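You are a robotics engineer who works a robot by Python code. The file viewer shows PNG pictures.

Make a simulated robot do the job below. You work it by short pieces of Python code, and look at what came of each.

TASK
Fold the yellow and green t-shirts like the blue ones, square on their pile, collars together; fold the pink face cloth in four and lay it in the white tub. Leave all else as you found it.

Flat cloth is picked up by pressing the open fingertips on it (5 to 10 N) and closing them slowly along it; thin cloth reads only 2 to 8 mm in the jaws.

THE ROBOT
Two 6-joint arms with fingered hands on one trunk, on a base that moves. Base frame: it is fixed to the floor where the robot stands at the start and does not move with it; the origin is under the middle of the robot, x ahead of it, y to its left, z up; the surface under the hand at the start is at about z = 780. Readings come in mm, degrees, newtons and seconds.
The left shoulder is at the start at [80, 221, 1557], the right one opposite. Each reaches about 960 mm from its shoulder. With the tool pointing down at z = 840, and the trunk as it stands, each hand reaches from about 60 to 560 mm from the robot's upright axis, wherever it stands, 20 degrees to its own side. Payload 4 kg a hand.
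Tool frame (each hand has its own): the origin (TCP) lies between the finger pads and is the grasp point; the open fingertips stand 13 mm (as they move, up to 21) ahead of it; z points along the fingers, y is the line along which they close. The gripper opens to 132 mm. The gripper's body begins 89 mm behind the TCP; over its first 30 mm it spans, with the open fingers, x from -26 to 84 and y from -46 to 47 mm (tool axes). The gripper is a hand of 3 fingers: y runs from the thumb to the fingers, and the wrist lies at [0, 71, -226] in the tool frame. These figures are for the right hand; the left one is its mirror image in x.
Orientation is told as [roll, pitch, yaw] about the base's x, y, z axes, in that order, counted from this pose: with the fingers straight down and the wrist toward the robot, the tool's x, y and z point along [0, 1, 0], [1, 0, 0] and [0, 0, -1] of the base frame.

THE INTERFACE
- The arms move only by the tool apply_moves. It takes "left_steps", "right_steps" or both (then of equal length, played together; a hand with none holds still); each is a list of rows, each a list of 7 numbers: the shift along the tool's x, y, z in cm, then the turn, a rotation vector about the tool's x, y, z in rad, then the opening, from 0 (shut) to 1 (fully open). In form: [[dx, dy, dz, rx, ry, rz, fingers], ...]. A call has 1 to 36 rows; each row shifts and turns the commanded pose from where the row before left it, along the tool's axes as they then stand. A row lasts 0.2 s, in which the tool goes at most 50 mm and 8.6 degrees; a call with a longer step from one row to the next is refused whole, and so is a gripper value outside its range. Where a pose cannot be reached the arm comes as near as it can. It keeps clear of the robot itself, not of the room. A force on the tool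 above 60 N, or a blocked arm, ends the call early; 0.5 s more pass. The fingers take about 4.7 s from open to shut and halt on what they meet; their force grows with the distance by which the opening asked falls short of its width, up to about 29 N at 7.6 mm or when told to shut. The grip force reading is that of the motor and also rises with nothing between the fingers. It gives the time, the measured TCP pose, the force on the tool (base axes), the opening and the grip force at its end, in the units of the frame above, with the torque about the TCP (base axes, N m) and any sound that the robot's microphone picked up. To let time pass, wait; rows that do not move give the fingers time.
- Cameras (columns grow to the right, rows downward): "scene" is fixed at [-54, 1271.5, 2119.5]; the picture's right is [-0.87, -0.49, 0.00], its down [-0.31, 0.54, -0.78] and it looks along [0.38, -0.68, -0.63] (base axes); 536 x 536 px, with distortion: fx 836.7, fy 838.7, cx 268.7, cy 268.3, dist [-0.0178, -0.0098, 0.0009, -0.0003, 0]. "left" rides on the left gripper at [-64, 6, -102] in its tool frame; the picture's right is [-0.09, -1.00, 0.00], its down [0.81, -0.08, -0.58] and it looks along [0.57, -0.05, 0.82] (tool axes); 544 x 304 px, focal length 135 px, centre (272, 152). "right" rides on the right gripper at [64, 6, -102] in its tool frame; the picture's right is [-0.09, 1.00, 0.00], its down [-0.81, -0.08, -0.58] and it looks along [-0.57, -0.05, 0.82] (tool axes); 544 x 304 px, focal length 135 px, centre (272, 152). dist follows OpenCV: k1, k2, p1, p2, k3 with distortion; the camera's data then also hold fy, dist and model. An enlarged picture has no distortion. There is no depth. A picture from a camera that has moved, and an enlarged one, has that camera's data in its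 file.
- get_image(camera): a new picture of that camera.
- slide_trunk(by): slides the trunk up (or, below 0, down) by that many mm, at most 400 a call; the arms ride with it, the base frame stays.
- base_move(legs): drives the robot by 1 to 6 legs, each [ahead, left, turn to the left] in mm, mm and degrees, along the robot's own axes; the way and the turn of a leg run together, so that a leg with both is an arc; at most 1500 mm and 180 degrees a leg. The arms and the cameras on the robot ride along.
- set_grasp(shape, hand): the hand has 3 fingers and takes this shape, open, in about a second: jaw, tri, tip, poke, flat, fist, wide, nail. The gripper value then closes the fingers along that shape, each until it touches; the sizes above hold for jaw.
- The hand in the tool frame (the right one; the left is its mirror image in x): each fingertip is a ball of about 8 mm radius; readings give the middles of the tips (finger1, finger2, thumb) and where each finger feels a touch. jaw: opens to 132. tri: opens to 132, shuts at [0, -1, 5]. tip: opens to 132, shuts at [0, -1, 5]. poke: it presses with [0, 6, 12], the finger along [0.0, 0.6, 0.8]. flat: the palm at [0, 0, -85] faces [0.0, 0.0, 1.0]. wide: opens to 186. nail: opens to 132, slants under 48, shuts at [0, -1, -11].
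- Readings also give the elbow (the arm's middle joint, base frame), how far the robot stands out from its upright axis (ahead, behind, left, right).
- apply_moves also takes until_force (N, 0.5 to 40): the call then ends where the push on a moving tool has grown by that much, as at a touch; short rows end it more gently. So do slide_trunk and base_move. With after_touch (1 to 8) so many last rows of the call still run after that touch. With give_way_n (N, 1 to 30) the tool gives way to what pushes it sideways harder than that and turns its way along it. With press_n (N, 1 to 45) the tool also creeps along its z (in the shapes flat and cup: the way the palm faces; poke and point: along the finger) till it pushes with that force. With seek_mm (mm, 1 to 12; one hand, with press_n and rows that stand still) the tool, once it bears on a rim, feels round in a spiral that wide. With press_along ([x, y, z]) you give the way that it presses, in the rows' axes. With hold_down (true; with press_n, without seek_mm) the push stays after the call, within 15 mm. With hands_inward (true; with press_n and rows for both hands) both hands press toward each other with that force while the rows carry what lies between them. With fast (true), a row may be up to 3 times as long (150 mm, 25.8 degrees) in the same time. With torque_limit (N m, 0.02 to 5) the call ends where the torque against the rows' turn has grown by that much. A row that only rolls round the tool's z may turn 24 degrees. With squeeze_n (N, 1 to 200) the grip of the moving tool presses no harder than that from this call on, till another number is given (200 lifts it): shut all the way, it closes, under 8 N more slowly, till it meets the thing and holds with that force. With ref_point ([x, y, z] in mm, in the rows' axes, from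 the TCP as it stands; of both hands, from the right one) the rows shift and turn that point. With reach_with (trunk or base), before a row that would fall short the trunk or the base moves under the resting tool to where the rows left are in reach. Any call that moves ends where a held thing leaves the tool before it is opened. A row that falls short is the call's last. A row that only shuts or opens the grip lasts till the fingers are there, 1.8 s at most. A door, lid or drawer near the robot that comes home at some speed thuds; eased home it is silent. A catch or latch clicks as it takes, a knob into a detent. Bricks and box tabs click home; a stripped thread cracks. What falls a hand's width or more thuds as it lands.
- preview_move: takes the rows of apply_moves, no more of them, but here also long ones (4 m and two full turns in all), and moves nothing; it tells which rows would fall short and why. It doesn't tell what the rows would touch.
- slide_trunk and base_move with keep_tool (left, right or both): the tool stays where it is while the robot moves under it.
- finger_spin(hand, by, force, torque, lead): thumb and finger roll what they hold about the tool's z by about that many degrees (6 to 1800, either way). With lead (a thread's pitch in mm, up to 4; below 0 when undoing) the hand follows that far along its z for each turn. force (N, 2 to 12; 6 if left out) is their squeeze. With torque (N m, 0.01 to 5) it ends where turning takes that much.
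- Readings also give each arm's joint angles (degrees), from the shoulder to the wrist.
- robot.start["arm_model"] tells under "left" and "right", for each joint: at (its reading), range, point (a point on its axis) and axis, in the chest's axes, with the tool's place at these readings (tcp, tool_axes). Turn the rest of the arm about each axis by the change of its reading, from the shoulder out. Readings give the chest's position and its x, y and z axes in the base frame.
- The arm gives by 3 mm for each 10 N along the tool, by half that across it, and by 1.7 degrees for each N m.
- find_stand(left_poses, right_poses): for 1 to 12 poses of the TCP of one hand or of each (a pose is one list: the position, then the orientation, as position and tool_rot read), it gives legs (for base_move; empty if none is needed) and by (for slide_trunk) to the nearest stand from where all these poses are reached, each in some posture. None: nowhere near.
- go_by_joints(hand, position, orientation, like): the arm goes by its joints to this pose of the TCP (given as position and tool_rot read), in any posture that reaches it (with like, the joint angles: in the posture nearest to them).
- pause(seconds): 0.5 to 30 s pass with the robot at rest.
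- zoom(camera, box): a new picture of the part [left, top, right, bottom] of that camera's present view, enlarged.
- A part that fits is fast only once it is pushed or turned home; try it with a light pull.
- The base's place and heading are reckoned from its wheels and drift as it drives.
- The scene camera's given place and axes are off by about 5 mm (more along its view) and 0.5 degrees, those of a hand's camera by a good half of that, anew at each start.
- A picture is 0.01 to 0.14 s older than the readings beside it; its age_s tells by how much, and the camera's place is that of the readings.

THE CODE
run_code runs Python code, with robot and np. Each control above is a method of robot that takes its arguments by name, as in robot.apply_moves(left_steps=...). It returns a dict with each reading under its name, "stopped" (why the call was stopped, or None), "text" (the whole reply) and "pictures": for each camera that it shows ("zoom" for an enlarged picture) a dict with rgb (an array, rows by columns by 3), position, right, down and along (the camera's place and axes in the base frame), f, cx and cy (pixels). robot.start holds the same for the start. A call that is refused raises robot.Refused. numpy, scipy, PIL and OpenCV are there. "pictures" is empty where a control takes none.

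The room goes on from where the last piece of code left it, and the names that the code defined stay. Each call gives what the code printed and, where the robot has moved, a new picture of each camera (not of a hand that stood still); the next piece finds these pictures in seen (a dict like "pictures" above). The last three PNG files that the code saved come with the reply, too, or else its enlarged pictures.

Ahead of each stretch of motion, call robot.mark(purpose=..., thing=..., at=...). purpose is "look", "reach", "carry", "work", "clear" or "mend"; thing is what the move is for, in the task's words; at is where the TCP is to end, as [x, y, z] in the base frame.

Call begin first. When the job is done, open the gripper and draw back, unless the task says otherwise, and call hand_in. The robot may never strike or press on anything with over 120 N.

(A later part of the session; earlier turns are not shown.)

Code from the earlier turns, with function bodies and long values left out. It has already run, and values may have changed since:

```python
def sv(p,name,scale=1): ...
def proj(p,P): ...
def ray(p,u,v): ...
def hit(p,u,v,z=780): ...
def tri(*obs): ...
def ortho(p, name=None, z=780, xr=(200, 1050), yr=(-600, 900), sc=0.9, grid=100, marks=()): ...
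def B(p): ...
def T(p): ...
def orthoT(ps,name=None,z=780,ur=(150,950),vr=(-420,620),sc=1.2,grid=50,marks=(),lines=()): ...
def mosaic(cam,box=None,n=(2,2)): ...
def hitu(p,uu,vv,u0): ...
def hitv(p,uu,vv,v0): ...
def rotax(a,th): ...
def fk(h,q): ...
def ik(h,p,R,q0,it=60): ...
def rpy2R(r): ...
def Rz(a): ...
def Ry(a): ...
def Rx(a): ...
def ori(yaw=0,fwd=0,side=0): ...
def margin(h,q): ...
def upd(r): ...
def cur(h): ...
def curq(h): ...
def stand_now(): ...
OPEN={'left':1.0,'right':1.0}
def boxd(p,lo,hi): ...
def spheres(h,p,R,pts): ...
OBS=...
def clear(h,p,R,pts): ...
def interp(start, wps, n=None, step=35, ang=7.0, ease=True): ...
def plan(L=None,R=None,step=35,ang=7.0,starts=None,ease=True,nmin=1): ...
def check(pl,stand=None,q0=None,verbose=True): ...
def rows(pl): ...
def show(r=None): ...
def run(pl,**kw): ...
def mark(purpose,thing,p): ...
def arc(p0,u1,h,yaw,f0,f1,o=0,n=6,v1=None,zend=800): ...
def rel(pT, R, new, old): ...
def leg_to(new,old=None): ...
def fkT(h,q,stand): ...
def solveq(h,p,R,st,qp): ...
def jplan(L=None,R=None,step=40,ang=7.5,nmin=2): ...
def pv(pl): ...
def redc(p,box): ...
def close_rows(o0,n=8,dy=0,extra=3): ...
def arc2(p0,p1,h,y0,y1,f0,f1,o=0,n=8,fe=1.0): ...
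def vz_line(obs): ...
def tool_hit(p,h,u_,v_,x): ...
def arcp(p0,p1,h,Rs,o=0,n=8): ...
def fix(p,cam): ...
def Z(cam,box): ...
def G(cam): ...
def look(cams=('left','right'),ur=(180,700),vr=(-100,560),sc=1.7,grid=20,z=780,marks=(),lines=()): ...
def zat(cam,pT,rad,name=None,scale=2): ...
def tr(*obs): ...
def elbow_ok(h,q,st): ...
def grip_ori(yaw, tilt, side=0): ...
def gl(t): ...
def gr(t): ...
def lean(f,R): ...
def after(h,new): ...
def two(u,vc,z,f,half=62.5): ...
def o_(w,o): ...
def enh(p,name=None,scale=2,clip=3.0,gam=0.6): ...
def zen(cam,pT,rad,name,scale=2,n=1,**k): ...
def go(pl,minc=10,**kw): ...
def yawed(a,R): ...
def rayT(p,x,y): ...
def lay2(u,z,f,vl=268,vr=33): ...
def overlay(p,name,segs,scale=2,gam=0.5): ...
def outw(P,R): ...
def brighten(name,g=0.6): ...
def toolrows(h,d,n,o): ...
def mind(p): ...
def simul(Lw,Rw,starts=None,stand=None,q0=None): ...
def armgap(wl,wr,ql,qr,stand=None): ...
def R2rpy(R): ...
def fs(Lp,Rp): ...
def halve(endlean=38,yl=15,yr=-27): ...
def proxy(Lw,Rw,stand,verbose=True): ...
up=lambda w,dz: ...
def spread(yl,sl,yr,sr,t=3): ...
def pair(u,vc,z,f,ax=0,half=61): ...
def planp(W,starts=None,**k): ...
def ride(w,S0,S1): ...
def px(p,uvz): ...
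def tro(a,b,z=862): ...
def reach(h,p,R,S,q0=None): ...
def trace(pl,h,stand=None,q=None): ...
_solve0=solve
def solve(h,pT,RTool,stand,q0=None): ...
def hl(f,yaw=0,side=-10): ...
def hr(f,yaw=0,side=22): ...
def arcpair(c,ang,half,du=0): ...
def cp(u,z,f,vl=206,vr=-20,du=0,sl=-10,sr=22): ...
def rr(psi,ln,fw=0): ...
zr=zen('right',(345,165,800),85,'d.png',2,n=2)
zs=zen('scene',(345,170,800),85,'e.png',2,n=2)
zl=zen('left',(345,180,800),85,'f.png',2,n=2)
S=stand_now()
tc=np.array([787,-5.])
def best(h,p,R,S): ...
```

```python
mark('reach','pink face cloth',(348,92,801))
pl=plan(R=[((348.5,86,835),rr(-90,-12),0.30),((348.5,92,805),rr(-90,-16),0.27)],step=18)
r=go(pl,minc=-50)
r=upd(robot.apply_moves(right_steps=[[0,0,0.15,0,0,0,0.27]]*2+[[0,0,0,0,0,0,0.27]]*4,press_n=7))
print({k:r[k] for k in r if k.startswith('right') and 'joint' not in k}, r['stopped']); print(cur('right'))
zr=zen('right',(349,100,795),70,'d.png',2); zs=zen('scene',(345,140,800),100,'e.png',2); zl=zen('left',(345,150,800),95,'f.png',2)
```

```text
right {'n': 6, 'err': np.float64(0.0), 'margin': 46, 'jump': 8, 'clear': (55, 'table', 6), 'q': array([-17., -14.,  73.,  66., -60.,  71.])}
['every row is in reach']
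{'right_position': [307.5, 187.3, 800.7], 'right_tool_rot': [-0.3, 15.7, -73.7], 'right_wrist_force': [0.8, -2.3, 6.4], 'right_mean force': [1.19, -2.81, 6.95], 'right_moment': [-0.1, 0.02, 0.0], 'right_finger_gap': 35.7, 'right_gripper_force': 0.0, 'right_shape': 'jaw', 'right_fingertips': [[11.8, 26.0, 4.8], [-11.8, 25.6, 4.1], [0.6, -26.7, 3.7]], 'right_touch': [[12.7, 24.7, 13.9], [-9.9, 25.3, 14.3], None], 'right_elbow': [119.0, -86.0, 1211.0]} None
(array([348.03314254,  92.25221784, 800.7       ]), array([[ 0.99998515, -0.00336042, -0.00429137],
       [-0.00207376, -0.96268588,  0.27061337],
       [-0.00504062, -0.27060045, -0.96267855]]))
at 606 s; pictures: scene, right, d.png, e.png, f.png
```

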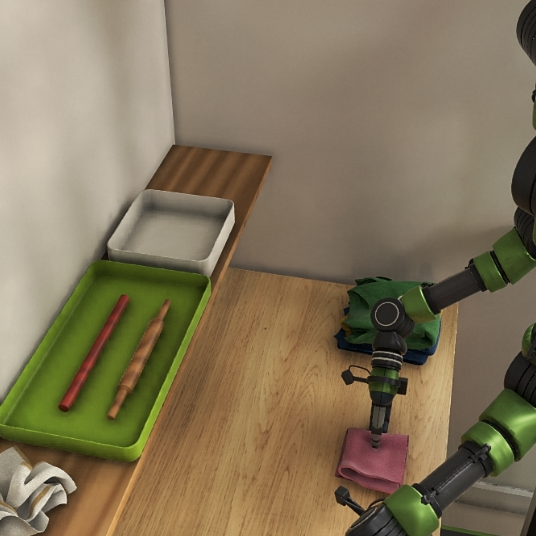

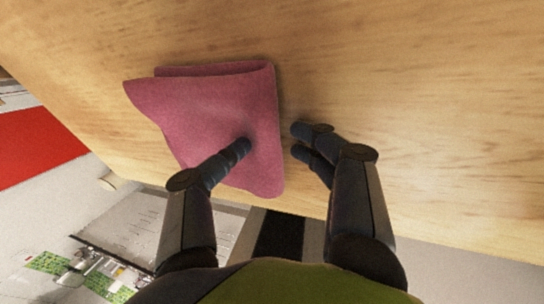

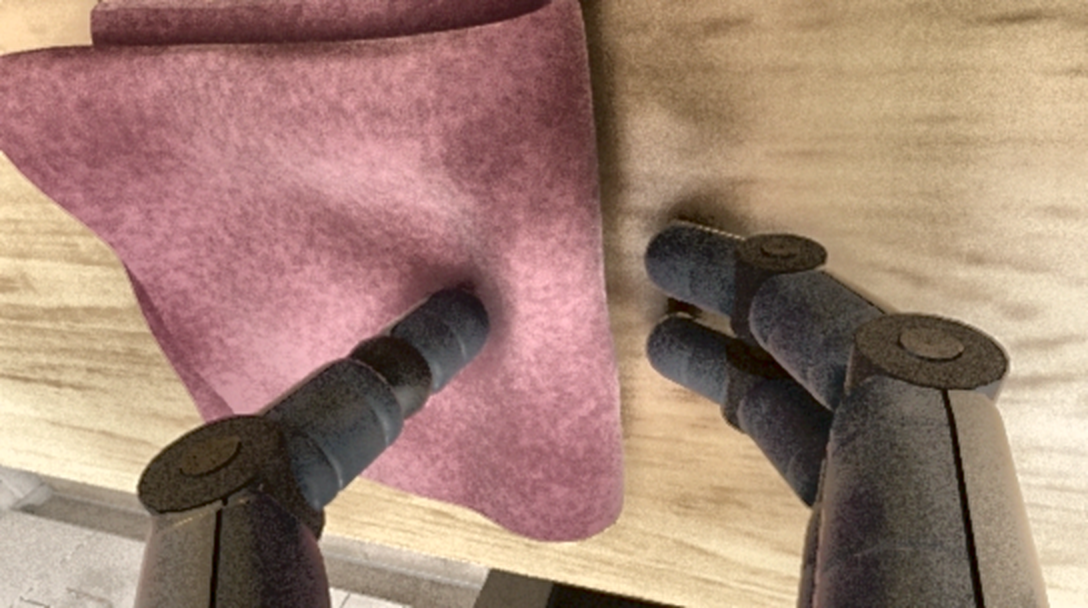

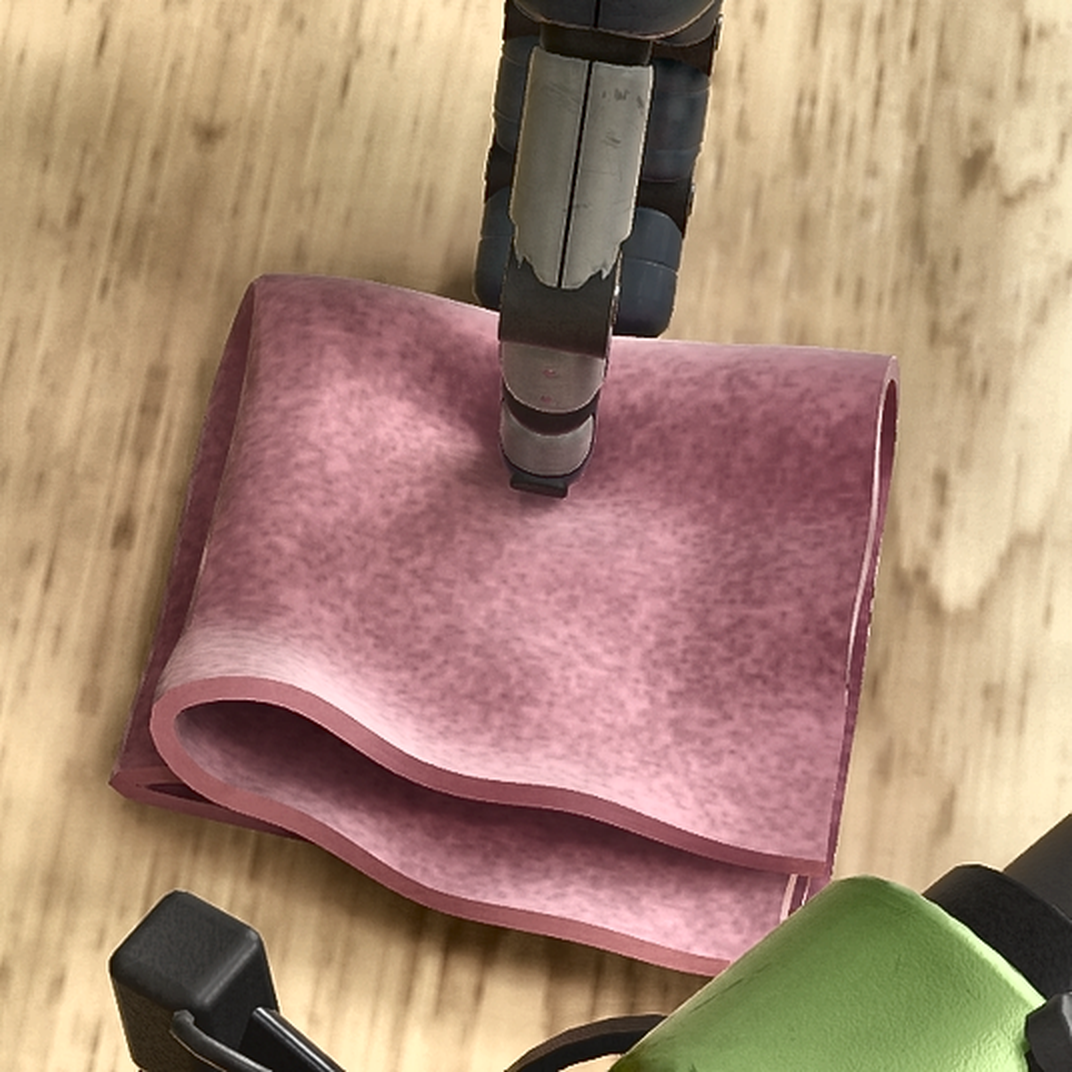

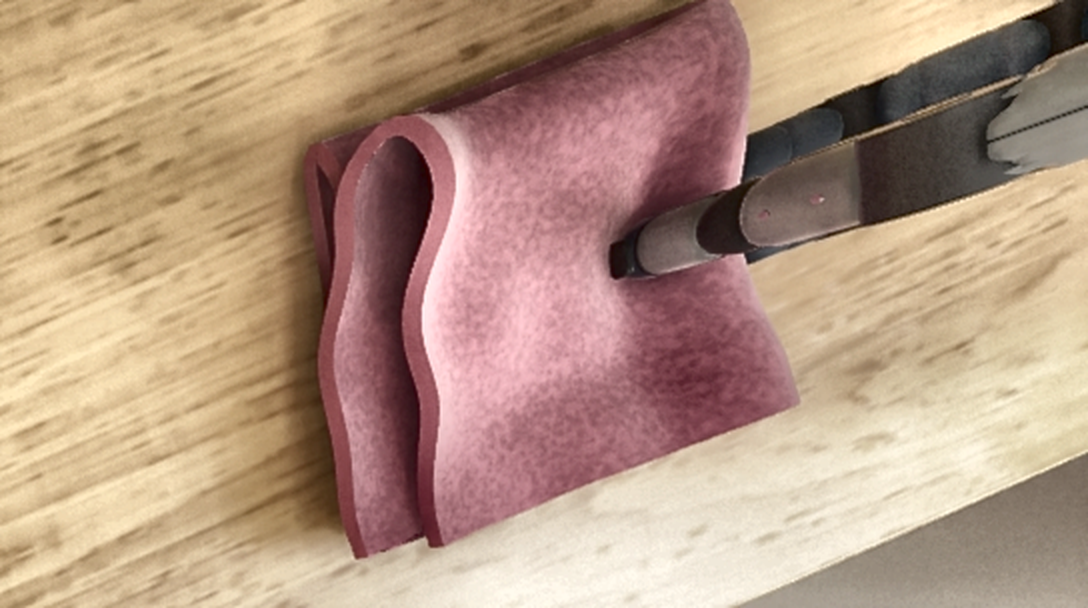

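```python
mark('reach','pink face cloth',(348,107,796))
p0,R0_=cur('right')
pl=plan(R=[((348.2,106.5,796.0),rr(-90,-19),0)],nmin=9,ease=False)
rw=rows(pl)['right_steps'];print(np.round(rw[0],3),len(rw))
r=upd(robot.apply_moves(right_steps=[[0,0,0,0,0,0,0.27]]*2+list(rw)+[[0,0,0,0,0,0,0]]*3,press_n=8));OPEN['right']=0
print({k:r[k] for k in r if k.startswith('right') and 'joint' not in k}, r['stopped']); print(cur('right'))
zr=zen('right',(349,110,795),70,'d.png',2); zs=zen('scene',(345,140,800),100,'e.png',2); zl=zen('left',(345,150,800),95,'f.png',2)
```

```text
[ 0.002 -0.138  0.093  0.006  0.    -0.     0.24 ] 9
{'right_position': [303.8, 200.1, 797.8], 'right_tool_rot': [-0.1, 18.9, -73.6], 'right_wrist_force': [-0.4, -2.5, 7.3], 'right_mean force': [0.43, -2.68, 6.78], 'right_moment': [0.03, 0.05, -0.01], 'right_finger_gap': 17.7, 'right_gripper_force': 29.4, 'right_shape': 'jaw', 'right_fingertips': [[12.3, 12.7, 3.0], [-11.4, 12.0, 3.5], [0.3, -8.8, 0.5]], 'right_elbow': [125.0, -82.0, 1210.0]} None
(array([348.12090593, 105.57596723, 797.8       ]), array([[ 0.99999794, -0.00165123, -0.00117998],
       [-0.00117998, -0.94608392,  0.32391948],
       [-0.00165123, -0.32391742, -0.94608392]]))
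at 609 s; pictures: scene, right, d.png, e.png, f.png
```

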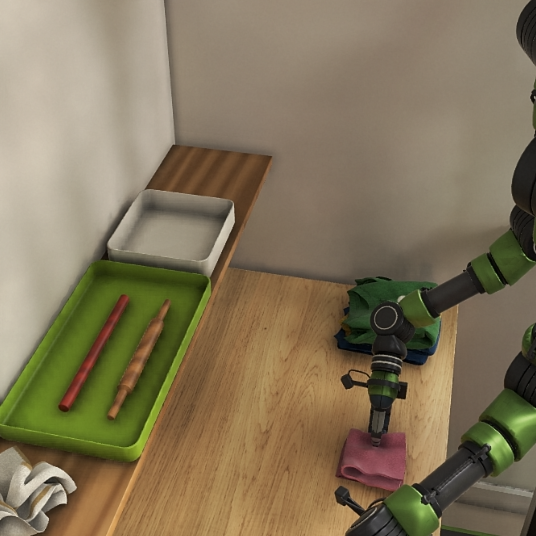

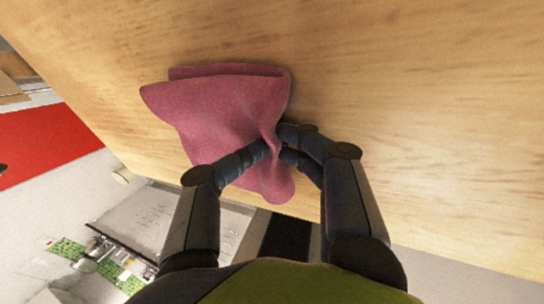

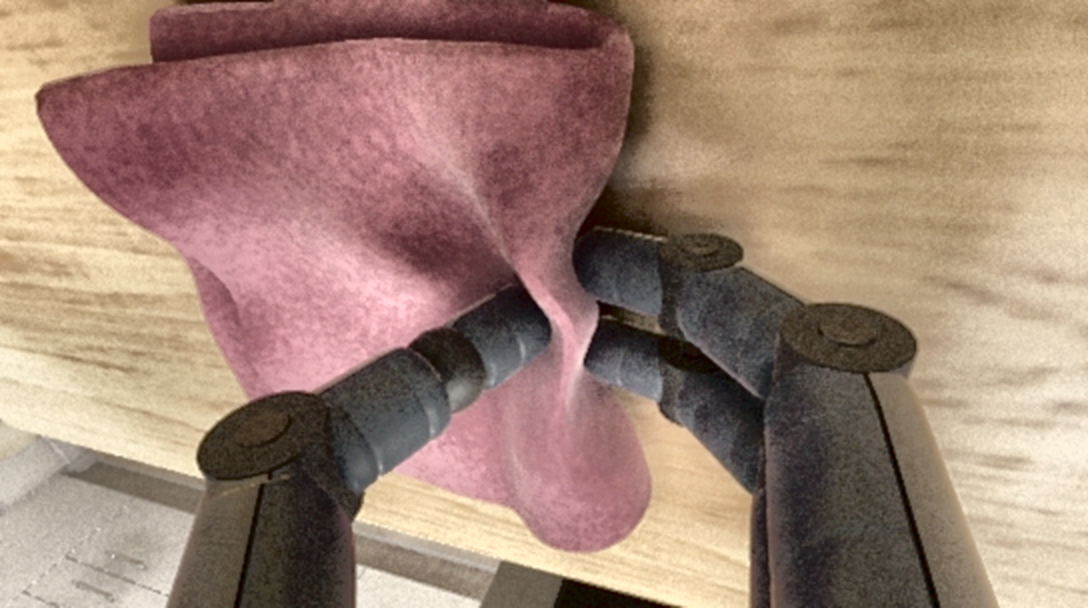

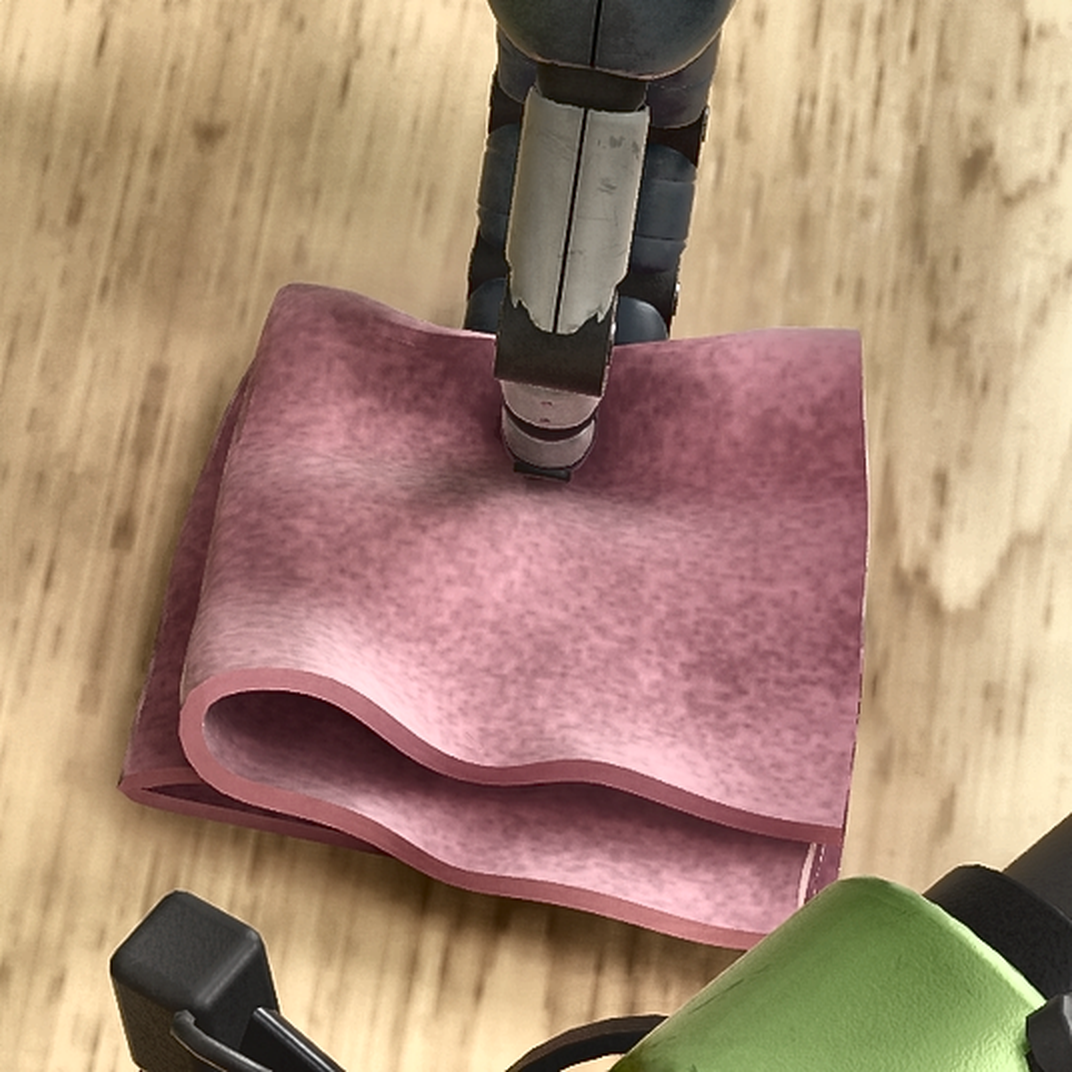

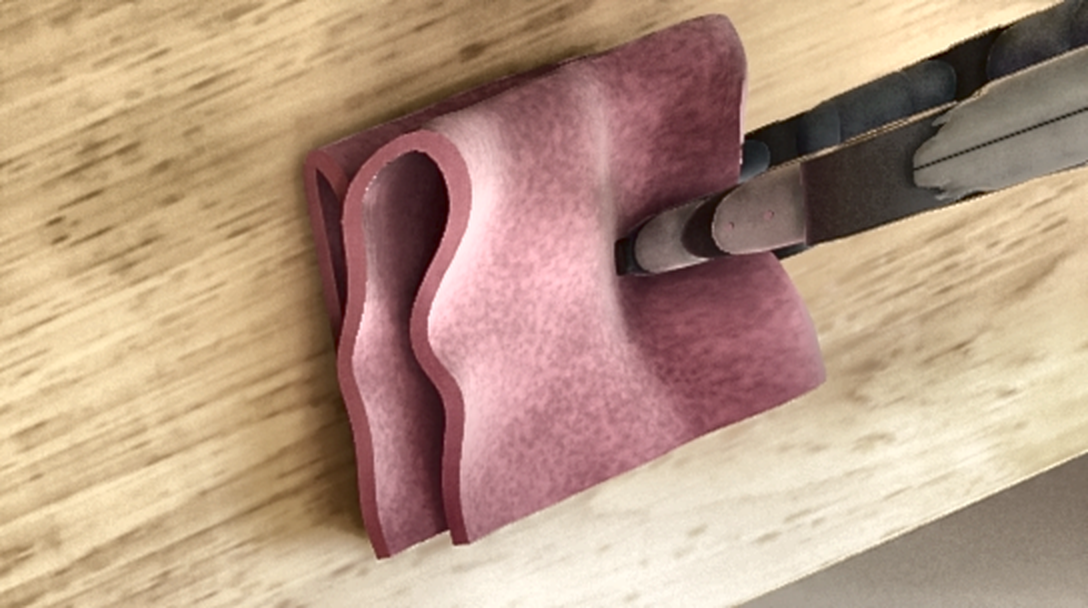

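```python
W1=[((348,130,845),rr(-90,-19),0),((356,140,930),rr(-90,-20),0)]
W2=[((420,115,1090),rr(-90,-24),0),((520,80,1280),rr(-90,-30),0),((640,52,1345),rr(-90,-28),0),((786,40,1335),rr(-90,-20),0)]
W3=[((786,42,1255),rr(-90,-18),0),((786,0,1205),rr(-90,-14),0),((786,-42,1160),rr(-90,-8),0)]
pl=plan(R=W1+W2+W3,step=35);trace(pl,'right')
```

```text
[348. 106. 798.] 0.0 [-18. -13.  69.  71. -60.  67.] 47 table
[348. 115. 812.] 0.0 [-21. -14.  73.  70. -59.  70.] 61 table
[348. 130. 843.] 0.0 [-24. -16.  81.  68. -58.  78.] 92 table
[349. 136. 876.] 0.0 [-25. -18.  88.  65. -59.  84.] 125 table
[353. 139. 911.] 0.0 [-25. -20.  95.  63. -62.  90.] 159 table
[358. 140. 944.] 0.0 [-24. -20. 102.  61. -65.  94.] 192 wallR
[368. 137. 976.] 0.0 [-22. -20. 107.  60. -69.  98.] 195 wallR
[ 380.  132. 1007.] 0.0 [-19. -20. 111.  60. -74. 101.] 197 shelf
[ 395.  125. 1038.] 0.0 [-17. -18. 115.  60. -79. 104.] 182 shelf
[ 410.  119. 1069.] 0.0 [-14. -16. 118.  61. -83. 107.] 170 shelf
[ 424.  113. 1100.] 0.0 [-12. -13. 120.  62. -88. 111.] 163 shelf
[ 438.  108. 1132.] 0.0 [-10. -10. 123.  64. -91. 115.] 159 tray
[ 452.  103. 1165.] 0.0 [ -8.  -7. 125.  66. -95. 119.] 160 tray
[ 466.   98. 1197.] 0.0 [ -6.  -3. 126.  68. -98. 123.] 167 tray
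[ 482.   92. 1228.] 0.0 [  -4.    2.  126.   70. -100.  127.] 179 tray
[ 499.   86. 1256.] 0.0 [  -3.    6.  126.   73. -102.  131.] 192 tray
[ 519.   80. 1279.] 0.0 [  -1.   11.  124.   75. -103.  133.] 197 tray
[ 543.   73. 1300.] 0.0 [  -1.   16.  121.   76. -105.  136.] 199 tray
[ 572.   66. 1321.] 0.0 [   0.   22.  117.   76. -106.  137.] 204 tray
[ 603.   58. 1337.] 0.0 [   1.   28.  111.   76. -107.  136.] 209 tray
[ 636.   53. 1345.] 0.0 [   1.   32.  104.   76. -107.  134.] 188 wallB
[ 673.   49. 1345.] 0.0 [   1.   37.   96.   73. -107.  130.] 151 wallB
[ 717.   45. 1343.] 0.0 [   1.   43.   85.   70. -106.  125.] 107 wallB
[ 758.   42. 1341.] 0.0 [   1.   49.   73.   67. -105.  119.] 66 wallB
[ 783.   40. 1337.] 0.0 [   0.   53.   65.   64. -104.  115.] 41 wallB
[ 786.   40. 1325.] 0.0 [  -0.   53.   64.   62. -103.  114.] 38 wallB
[ 786.   41. 1285.] 0.0 [  -1.   51.   62.   61. -101.  110.] 38 wallB
[ 786.   41. 1249.] 0.0 [ -1.  49.  59.  59. -99. 106.] 38 wallB
[ 786.   19. 1222.] 0.0 [  0.  48.  57.  57. -99. 103.] 38 wallB
[ 786.   -7. 1197.] 0.0 [  2.  48.  55.  54. -99.  99.] 38 wallB
[ 786.  -30. 1172.] 0.0 [  3.  48.  52.  50. -99.  96.] 38 wallB
[ 786.  -42. 1160.] 0.0 [  4.  48.  51.  49. -98.  94.] 38 wallB
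at 609 s; pictures: none, as the robot has not moved
```

```python
mark('carry','pink face cloth',(786,-42,1160))
pl=plan(R=W1,step=20);r=go(pl,minc=-50)
print(r['right_finger_gap'],cur('right')[0],r['right_wrist_force'])
zr=zen('right',(356,140,880),110,'d.png',2); zs=zen('scene',(356,140,870),120,'e.png',2); zl=zen('left',(356,140,870),120,'f.png',2)
```

```text
right {'n': 8, 'err': np.float64(0.2), 'margin': 46, 'jump': 5, 'clear': (47, 'table', 0), 'q': array([-25., -20.,  99.,  62., -63.,  93.])}
['every row is in reach']
16.2 [354.81918006 140.51223955 927.9       ] [1.7, -0.4, -1.1]
at 613 s; pictures: scene, right, d.png, e.png, f.png
```

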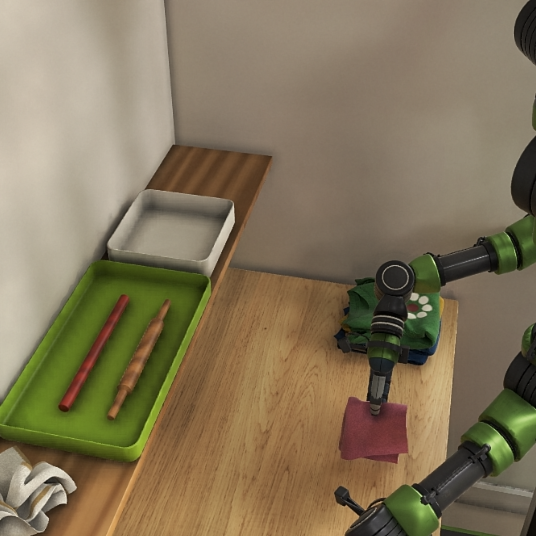

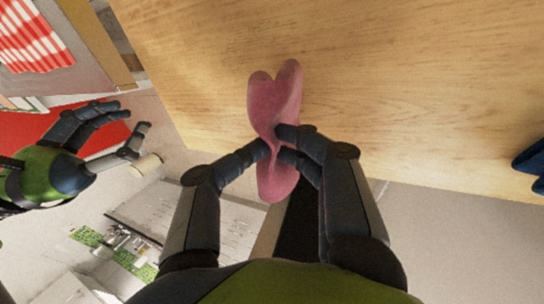

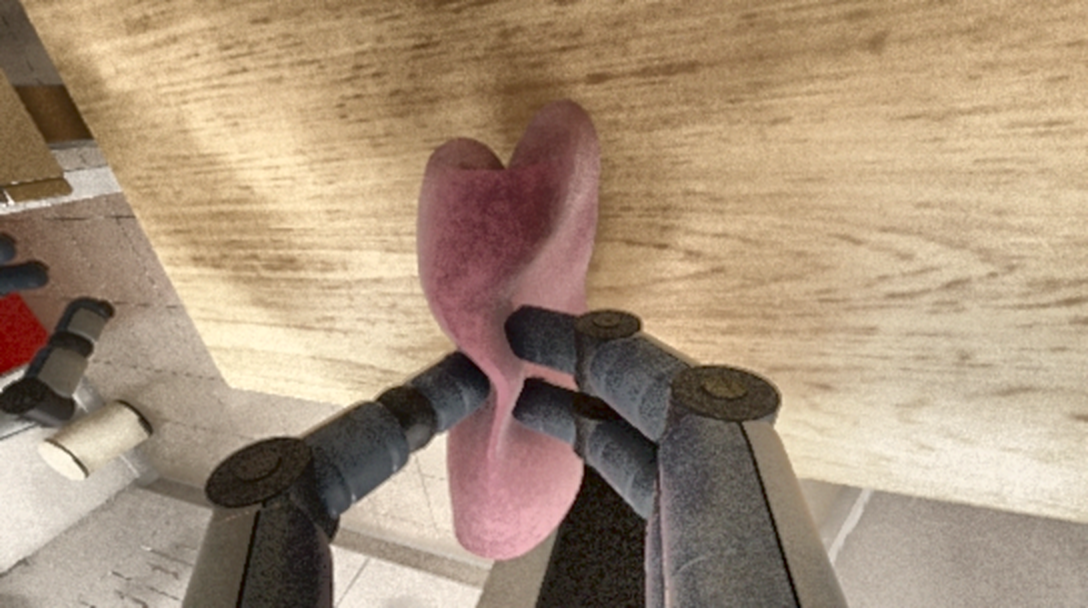

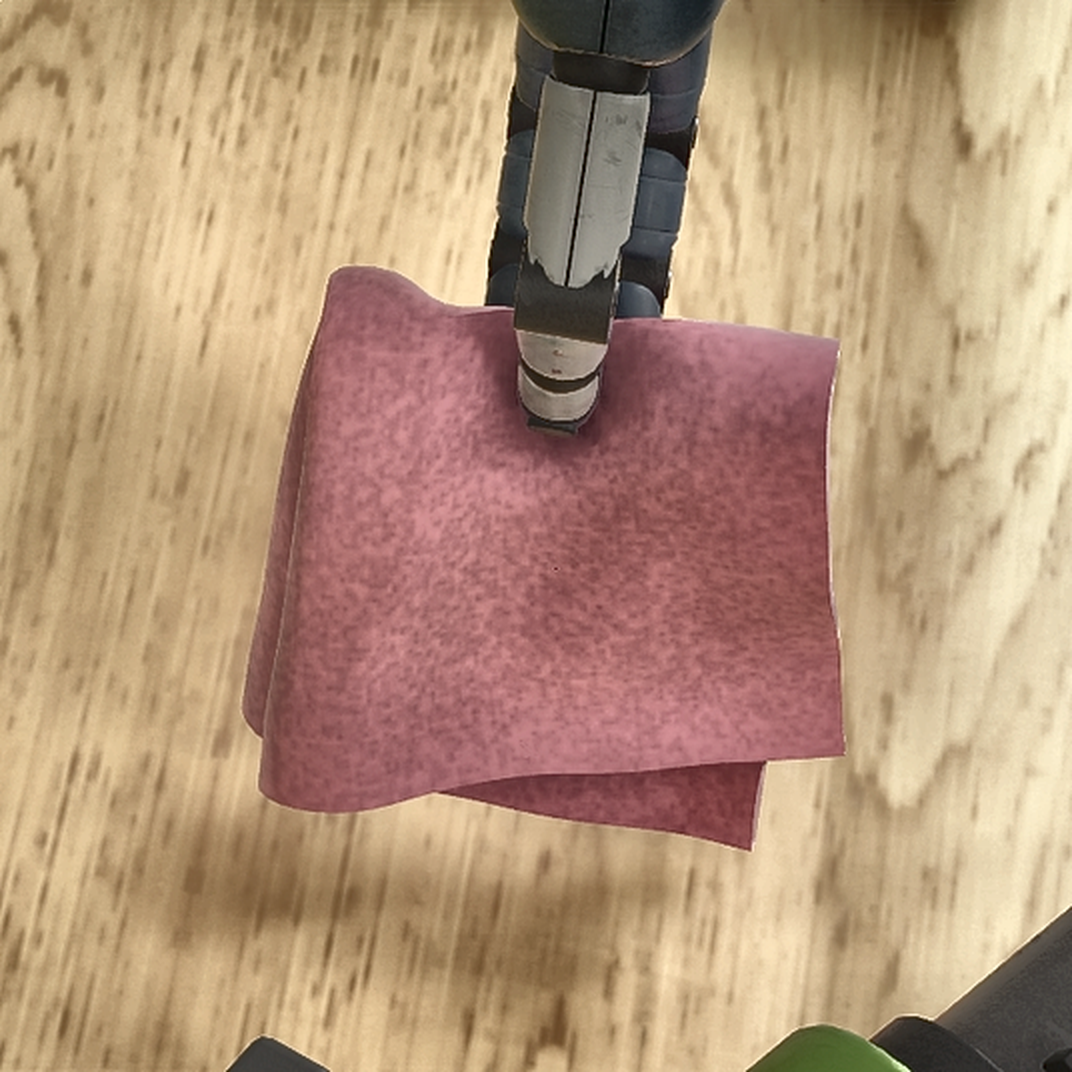

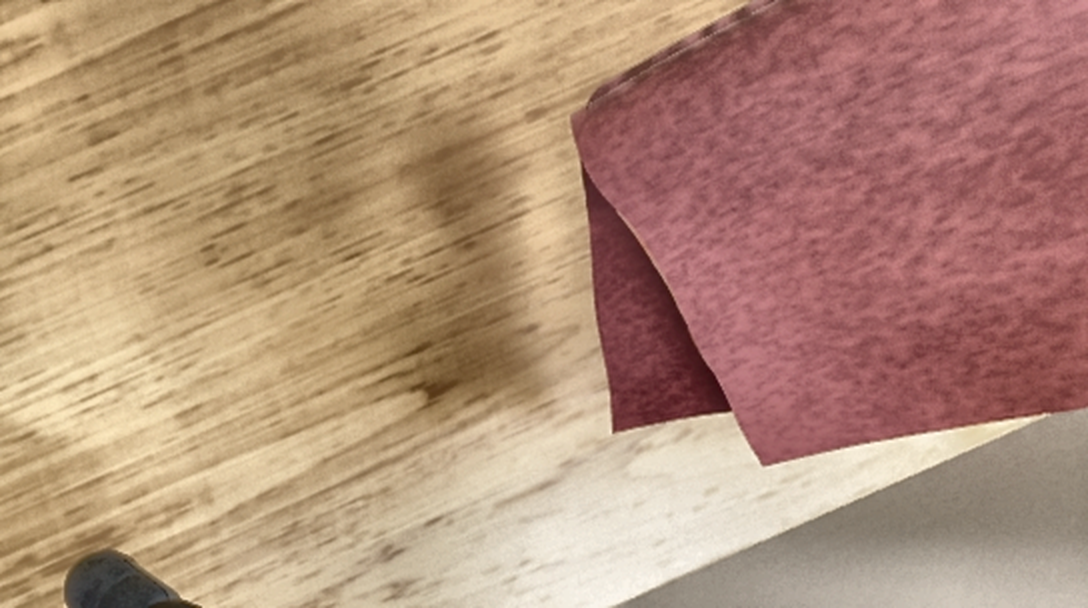

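```python
c=cur('right')[0];print(c)
a=tr((zs,845,755),(zl,763,466));b=tr((zs,752,851),(zl,612,432));d=tr((zs,260,790),(zl,572,118),(zr,450,140))
e=tr((zs,245,715),(zr,570,100))
print(a-c,b-c,d-c,e-c)
```

```text
[354.81918006 140.51223955 927.9       ]
[284. 169. 852.] [1.6 1.6]
[301. 168. 813.] [1.8 1.8]
[408. 192. 833.] [1.6 1.6 1.2]
[417. 148. 802.] [0.8 0.8]
[-71.10551885  28.70010584 -76.00251806] [ -54.07871323   27.78507429 -114.97424921] [ 53.61605139  51.44256513 -94.76434156] [  62.23182971    7.28895811 -126.12541653]
at 613 s; pictures: none, as the robot has not moved
```

```python
W2=[((420,112,1090),rr(-90,-24),0),((515,75,1280),rr(-90,-29),0),((635,42,1350),rr(-90,-27),0),((760,22,1345),rr(-90,-21),0),((784,20,1310),rr(-90,-19),0)]
pl=plan(R=W2,step=26);r=go(pl,minc=20)
print(r['right_finger_gap'],cur('right')[0],r['right_wrist_force'])
zr=zen('right',(786,10,1170),150,'d.png',2); zs=zen('scene',(786,10,1220),170,'e.png',2)
```

```text
right {'n': 29, 'err': np.float64(0.0), 'margin': 6, 'jump': 7, 'clear': (40, 'wallB', 29), 'q': array([   1.,   52.,   64.,   62., -104.,  112.])}
['every row is in reach']
14.4 [ 786.94791412   21.27064782 1308.3       ] [2.0, -0.1, -0.6]
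at 623 s; pictures: scene, right, d.png, e.png
```

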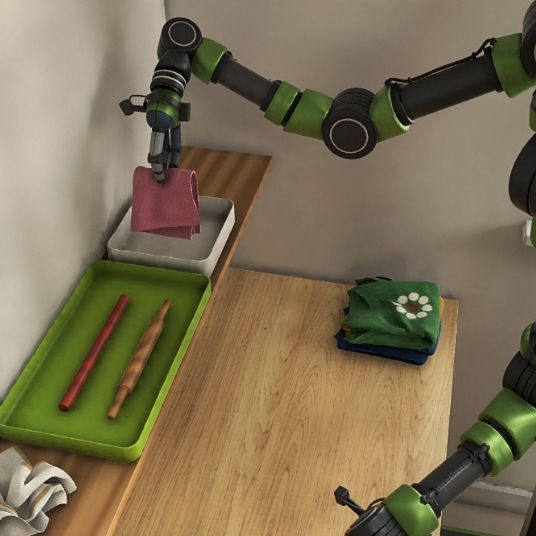

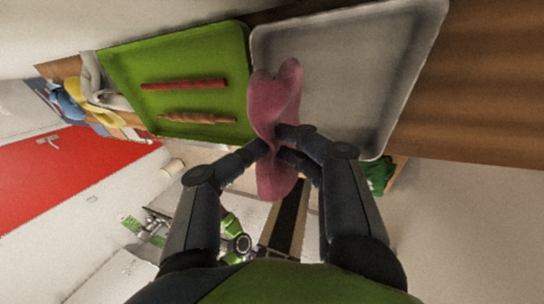

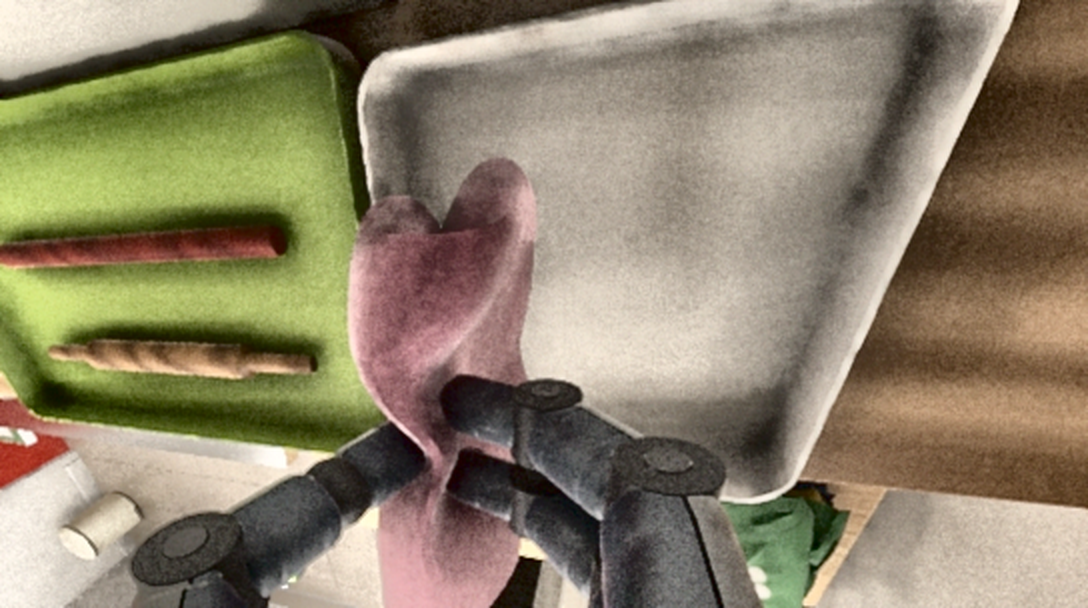

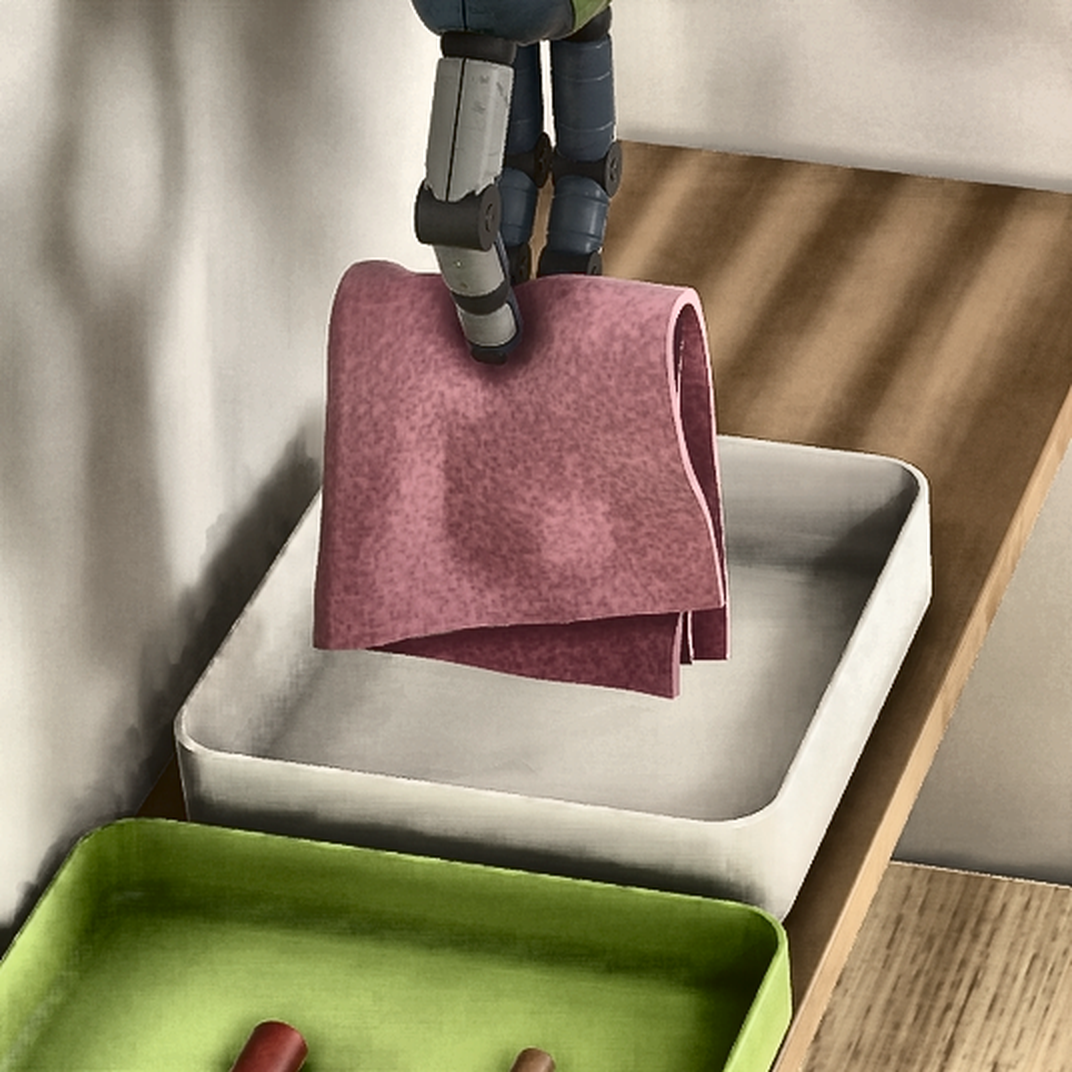

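```python
print('rim far-left');tr((zr,368,72),(zs,180,738))
print('rim near-right');tr((zr,790,488),(zs,920,468))
print('A far');tr((zr,385,198),(zs,316,645))
for nm,(x,y) in dict(left1=(366,150),left2=(370,195),far1=(520,30),far2=(650,5),right1=(1005,30),right2=(900,270),right3=(820,440),near=(745,500)).items(): print(nm,T(hit(zr,x/2,y/2,1185)).round(0))
for nm,(x,y) in dict(fl=(420,90),fr=(915,40),r=(850,230),nr=(765,440)).items(): print('floor',nm,T(hit(zr,x/2,y/2,1131)).round(0))
look(['right'],(660,915),(-140,130),3.5,20,1185)
```

```text
rim far-left
[ 882.   85. 1180.] [0.6 0.6]
rim near-right
[ 697. -118. 1176.] [1.4 1.4]
A far
[ 839.   70. 1212.] [0.1 0.1]
left1 [ 856.   89. 1185.]
left2 [ 839.   90. 1185.]
far1 [ 885.   22. 1185.]
far2 [ 885.  -19. 1185.]
right1 [ 866. -113. 1185.]
right2 [ 803. -115. 1185.]
right3 [ 732. -116. 1185.]
near [ 694.  -97. 1185.]
floor fl [ 878.   81. 1131.]
floor fr [ 870. -112. 1131.]
floor r [ 808. -115. 1131.]
floor nr [ 699. -115. 1131.]
at 623 s; pictures: a.png
```

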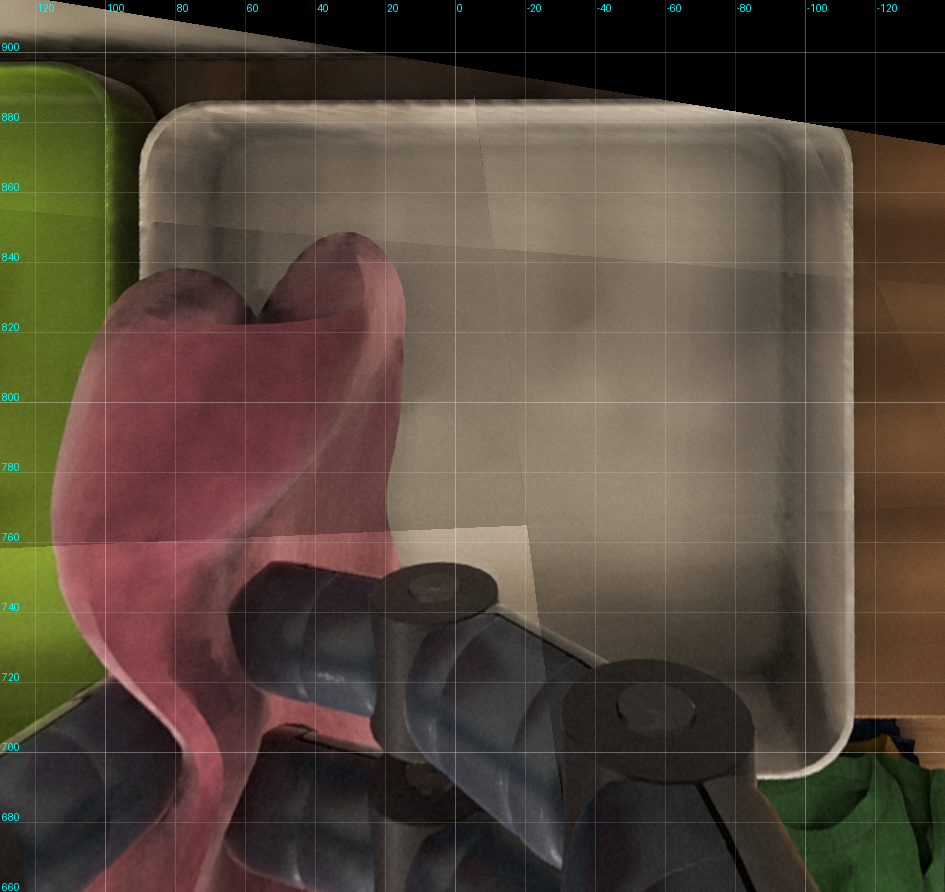

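```python
mark('carry','pink face cloth',(788,-50,1165))
pl=plan(R=[((789,26,1268),rr(-90,-19),0),((789,14,1243),rr(-90,-19),0),((789,-14,1210),rr(-90,-15),0)],step=12);r=go(pl,minc=20)
print(r['right_finger_gap'],cur('right')[0],r['right_wrist_force'])
zr=zen('right',(786,10,1150),110,'d.png',2); zs=zen('scene',(786,0,1180),140,'e.png',2)
```

```text
right {'n': 11, 'err': np.float64(0.2), 'margin': 11, 'jump': 1, 'clear': (35, 'wallB', 4), 'q': array([   3.,   49.,   54.,   56., -100.,   99.])}
['every row is in reach']
14.1 [ 787.82068532  -14.86532138 1210.4       ] [1.0, 0.2, -0.2]
at 626 s; pictures: scene, right, d.png, e.png
```

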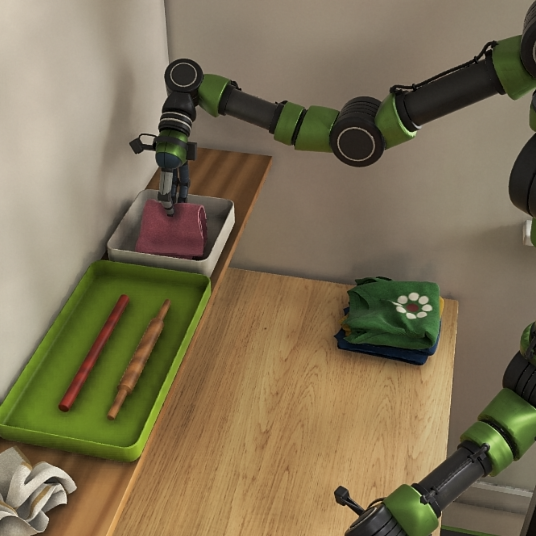

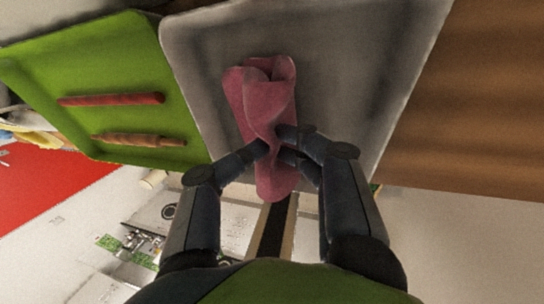

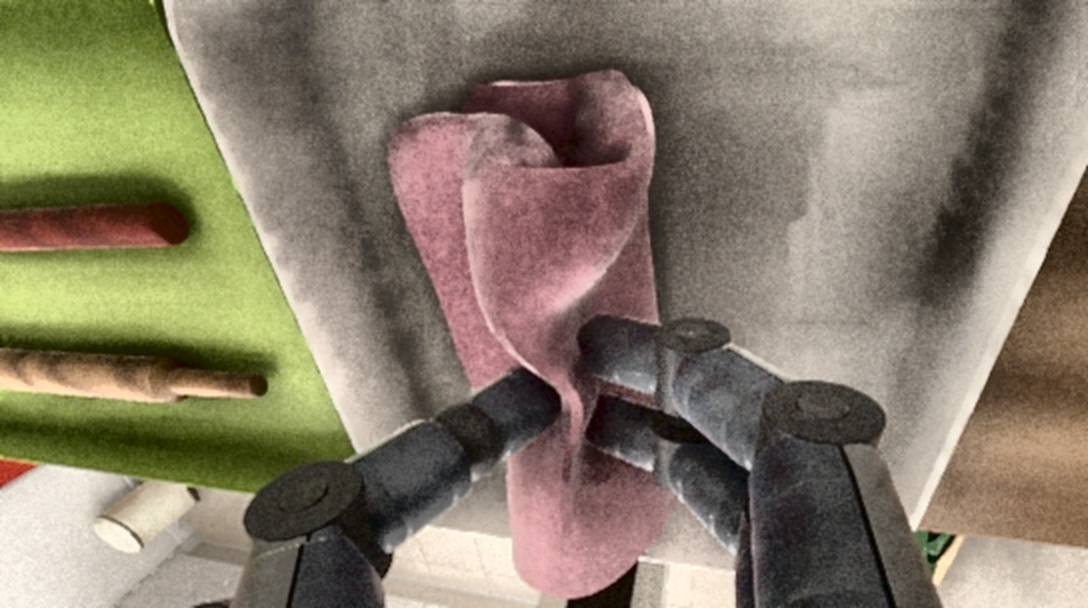

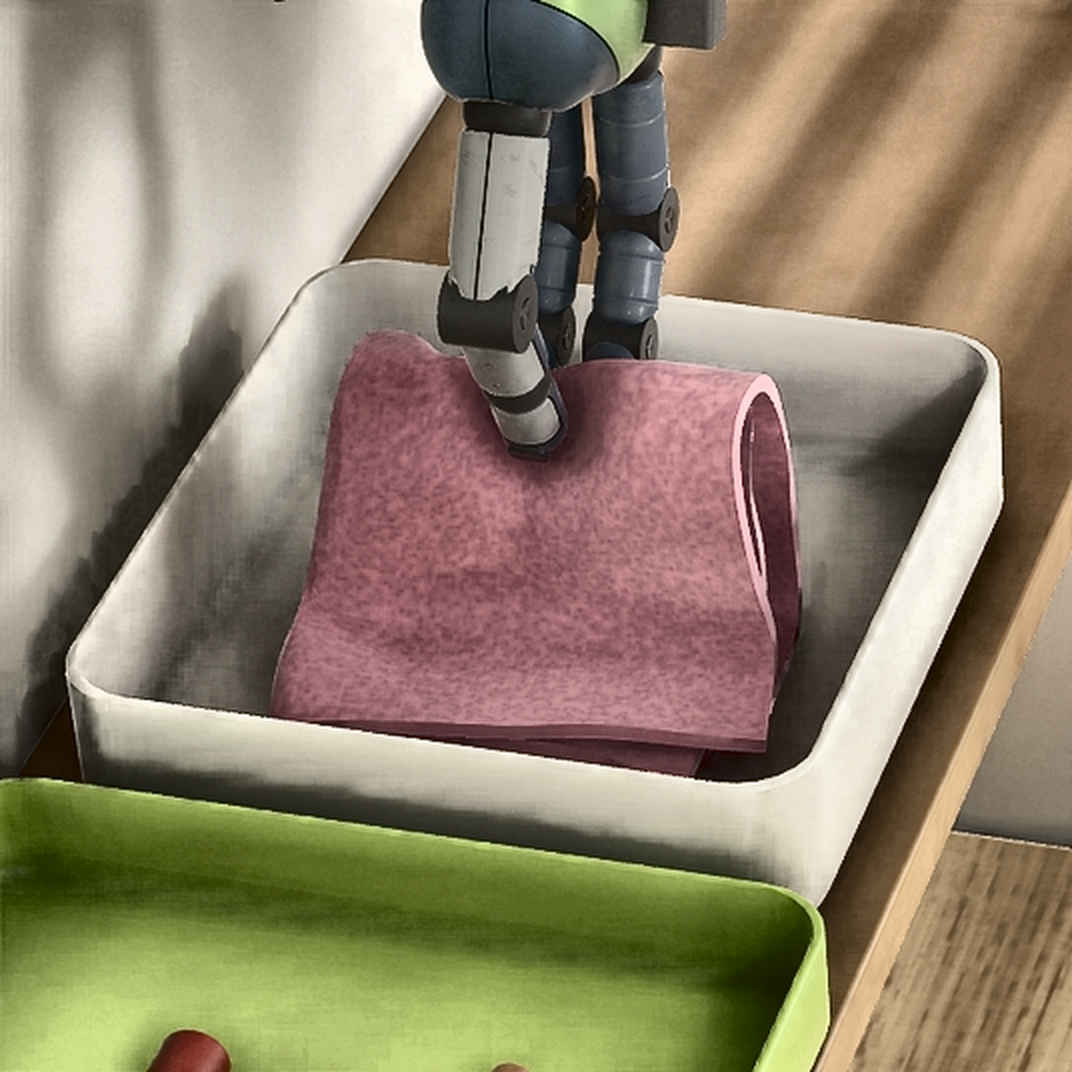

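```python
print(T(hit(zr,470/2,95/2,1137)).round(0),T(hit(zr,390/2,150/2,1155)).round(0),T(hit(zr,650/2,110/2,1145)).round(0))
pl=plan(R=[((789,-36,1187),rr(-90,-11),0),((789,-51,1168),rr(-90,-6),0)],step=10);r=go(pl,minc=20)
print(r['right_finger_gap'],cur('right')[0],r['right_wrist_force'])
zr=zen('right',(786,-20,1150),100,'d.png',2); zs=zen('scene',(786,-10,1170),140,'e.png',2)
look(['right'],(660,915),(-140,130),3.5,20,1145)
```

```text
[ 851.   31. 1137.] [ 839.   53. 1155.] [ 843.  -27. 1145.]
right {'n': 7, 'err': np.float64(0.2), 'margin': 14, 'jump': 2, 'clear': (35, 'wallB', 3), 'q': array([  4.,  48.,  51.,  47., -99.,  94.])}
['every row is in reach']
14.4 [ 789.14083428  -50.1951559  1169.        ] [0.6, -0.2, 2.2]
at 628 s; pictures: scene, right, d.png, e.png, a.png
```

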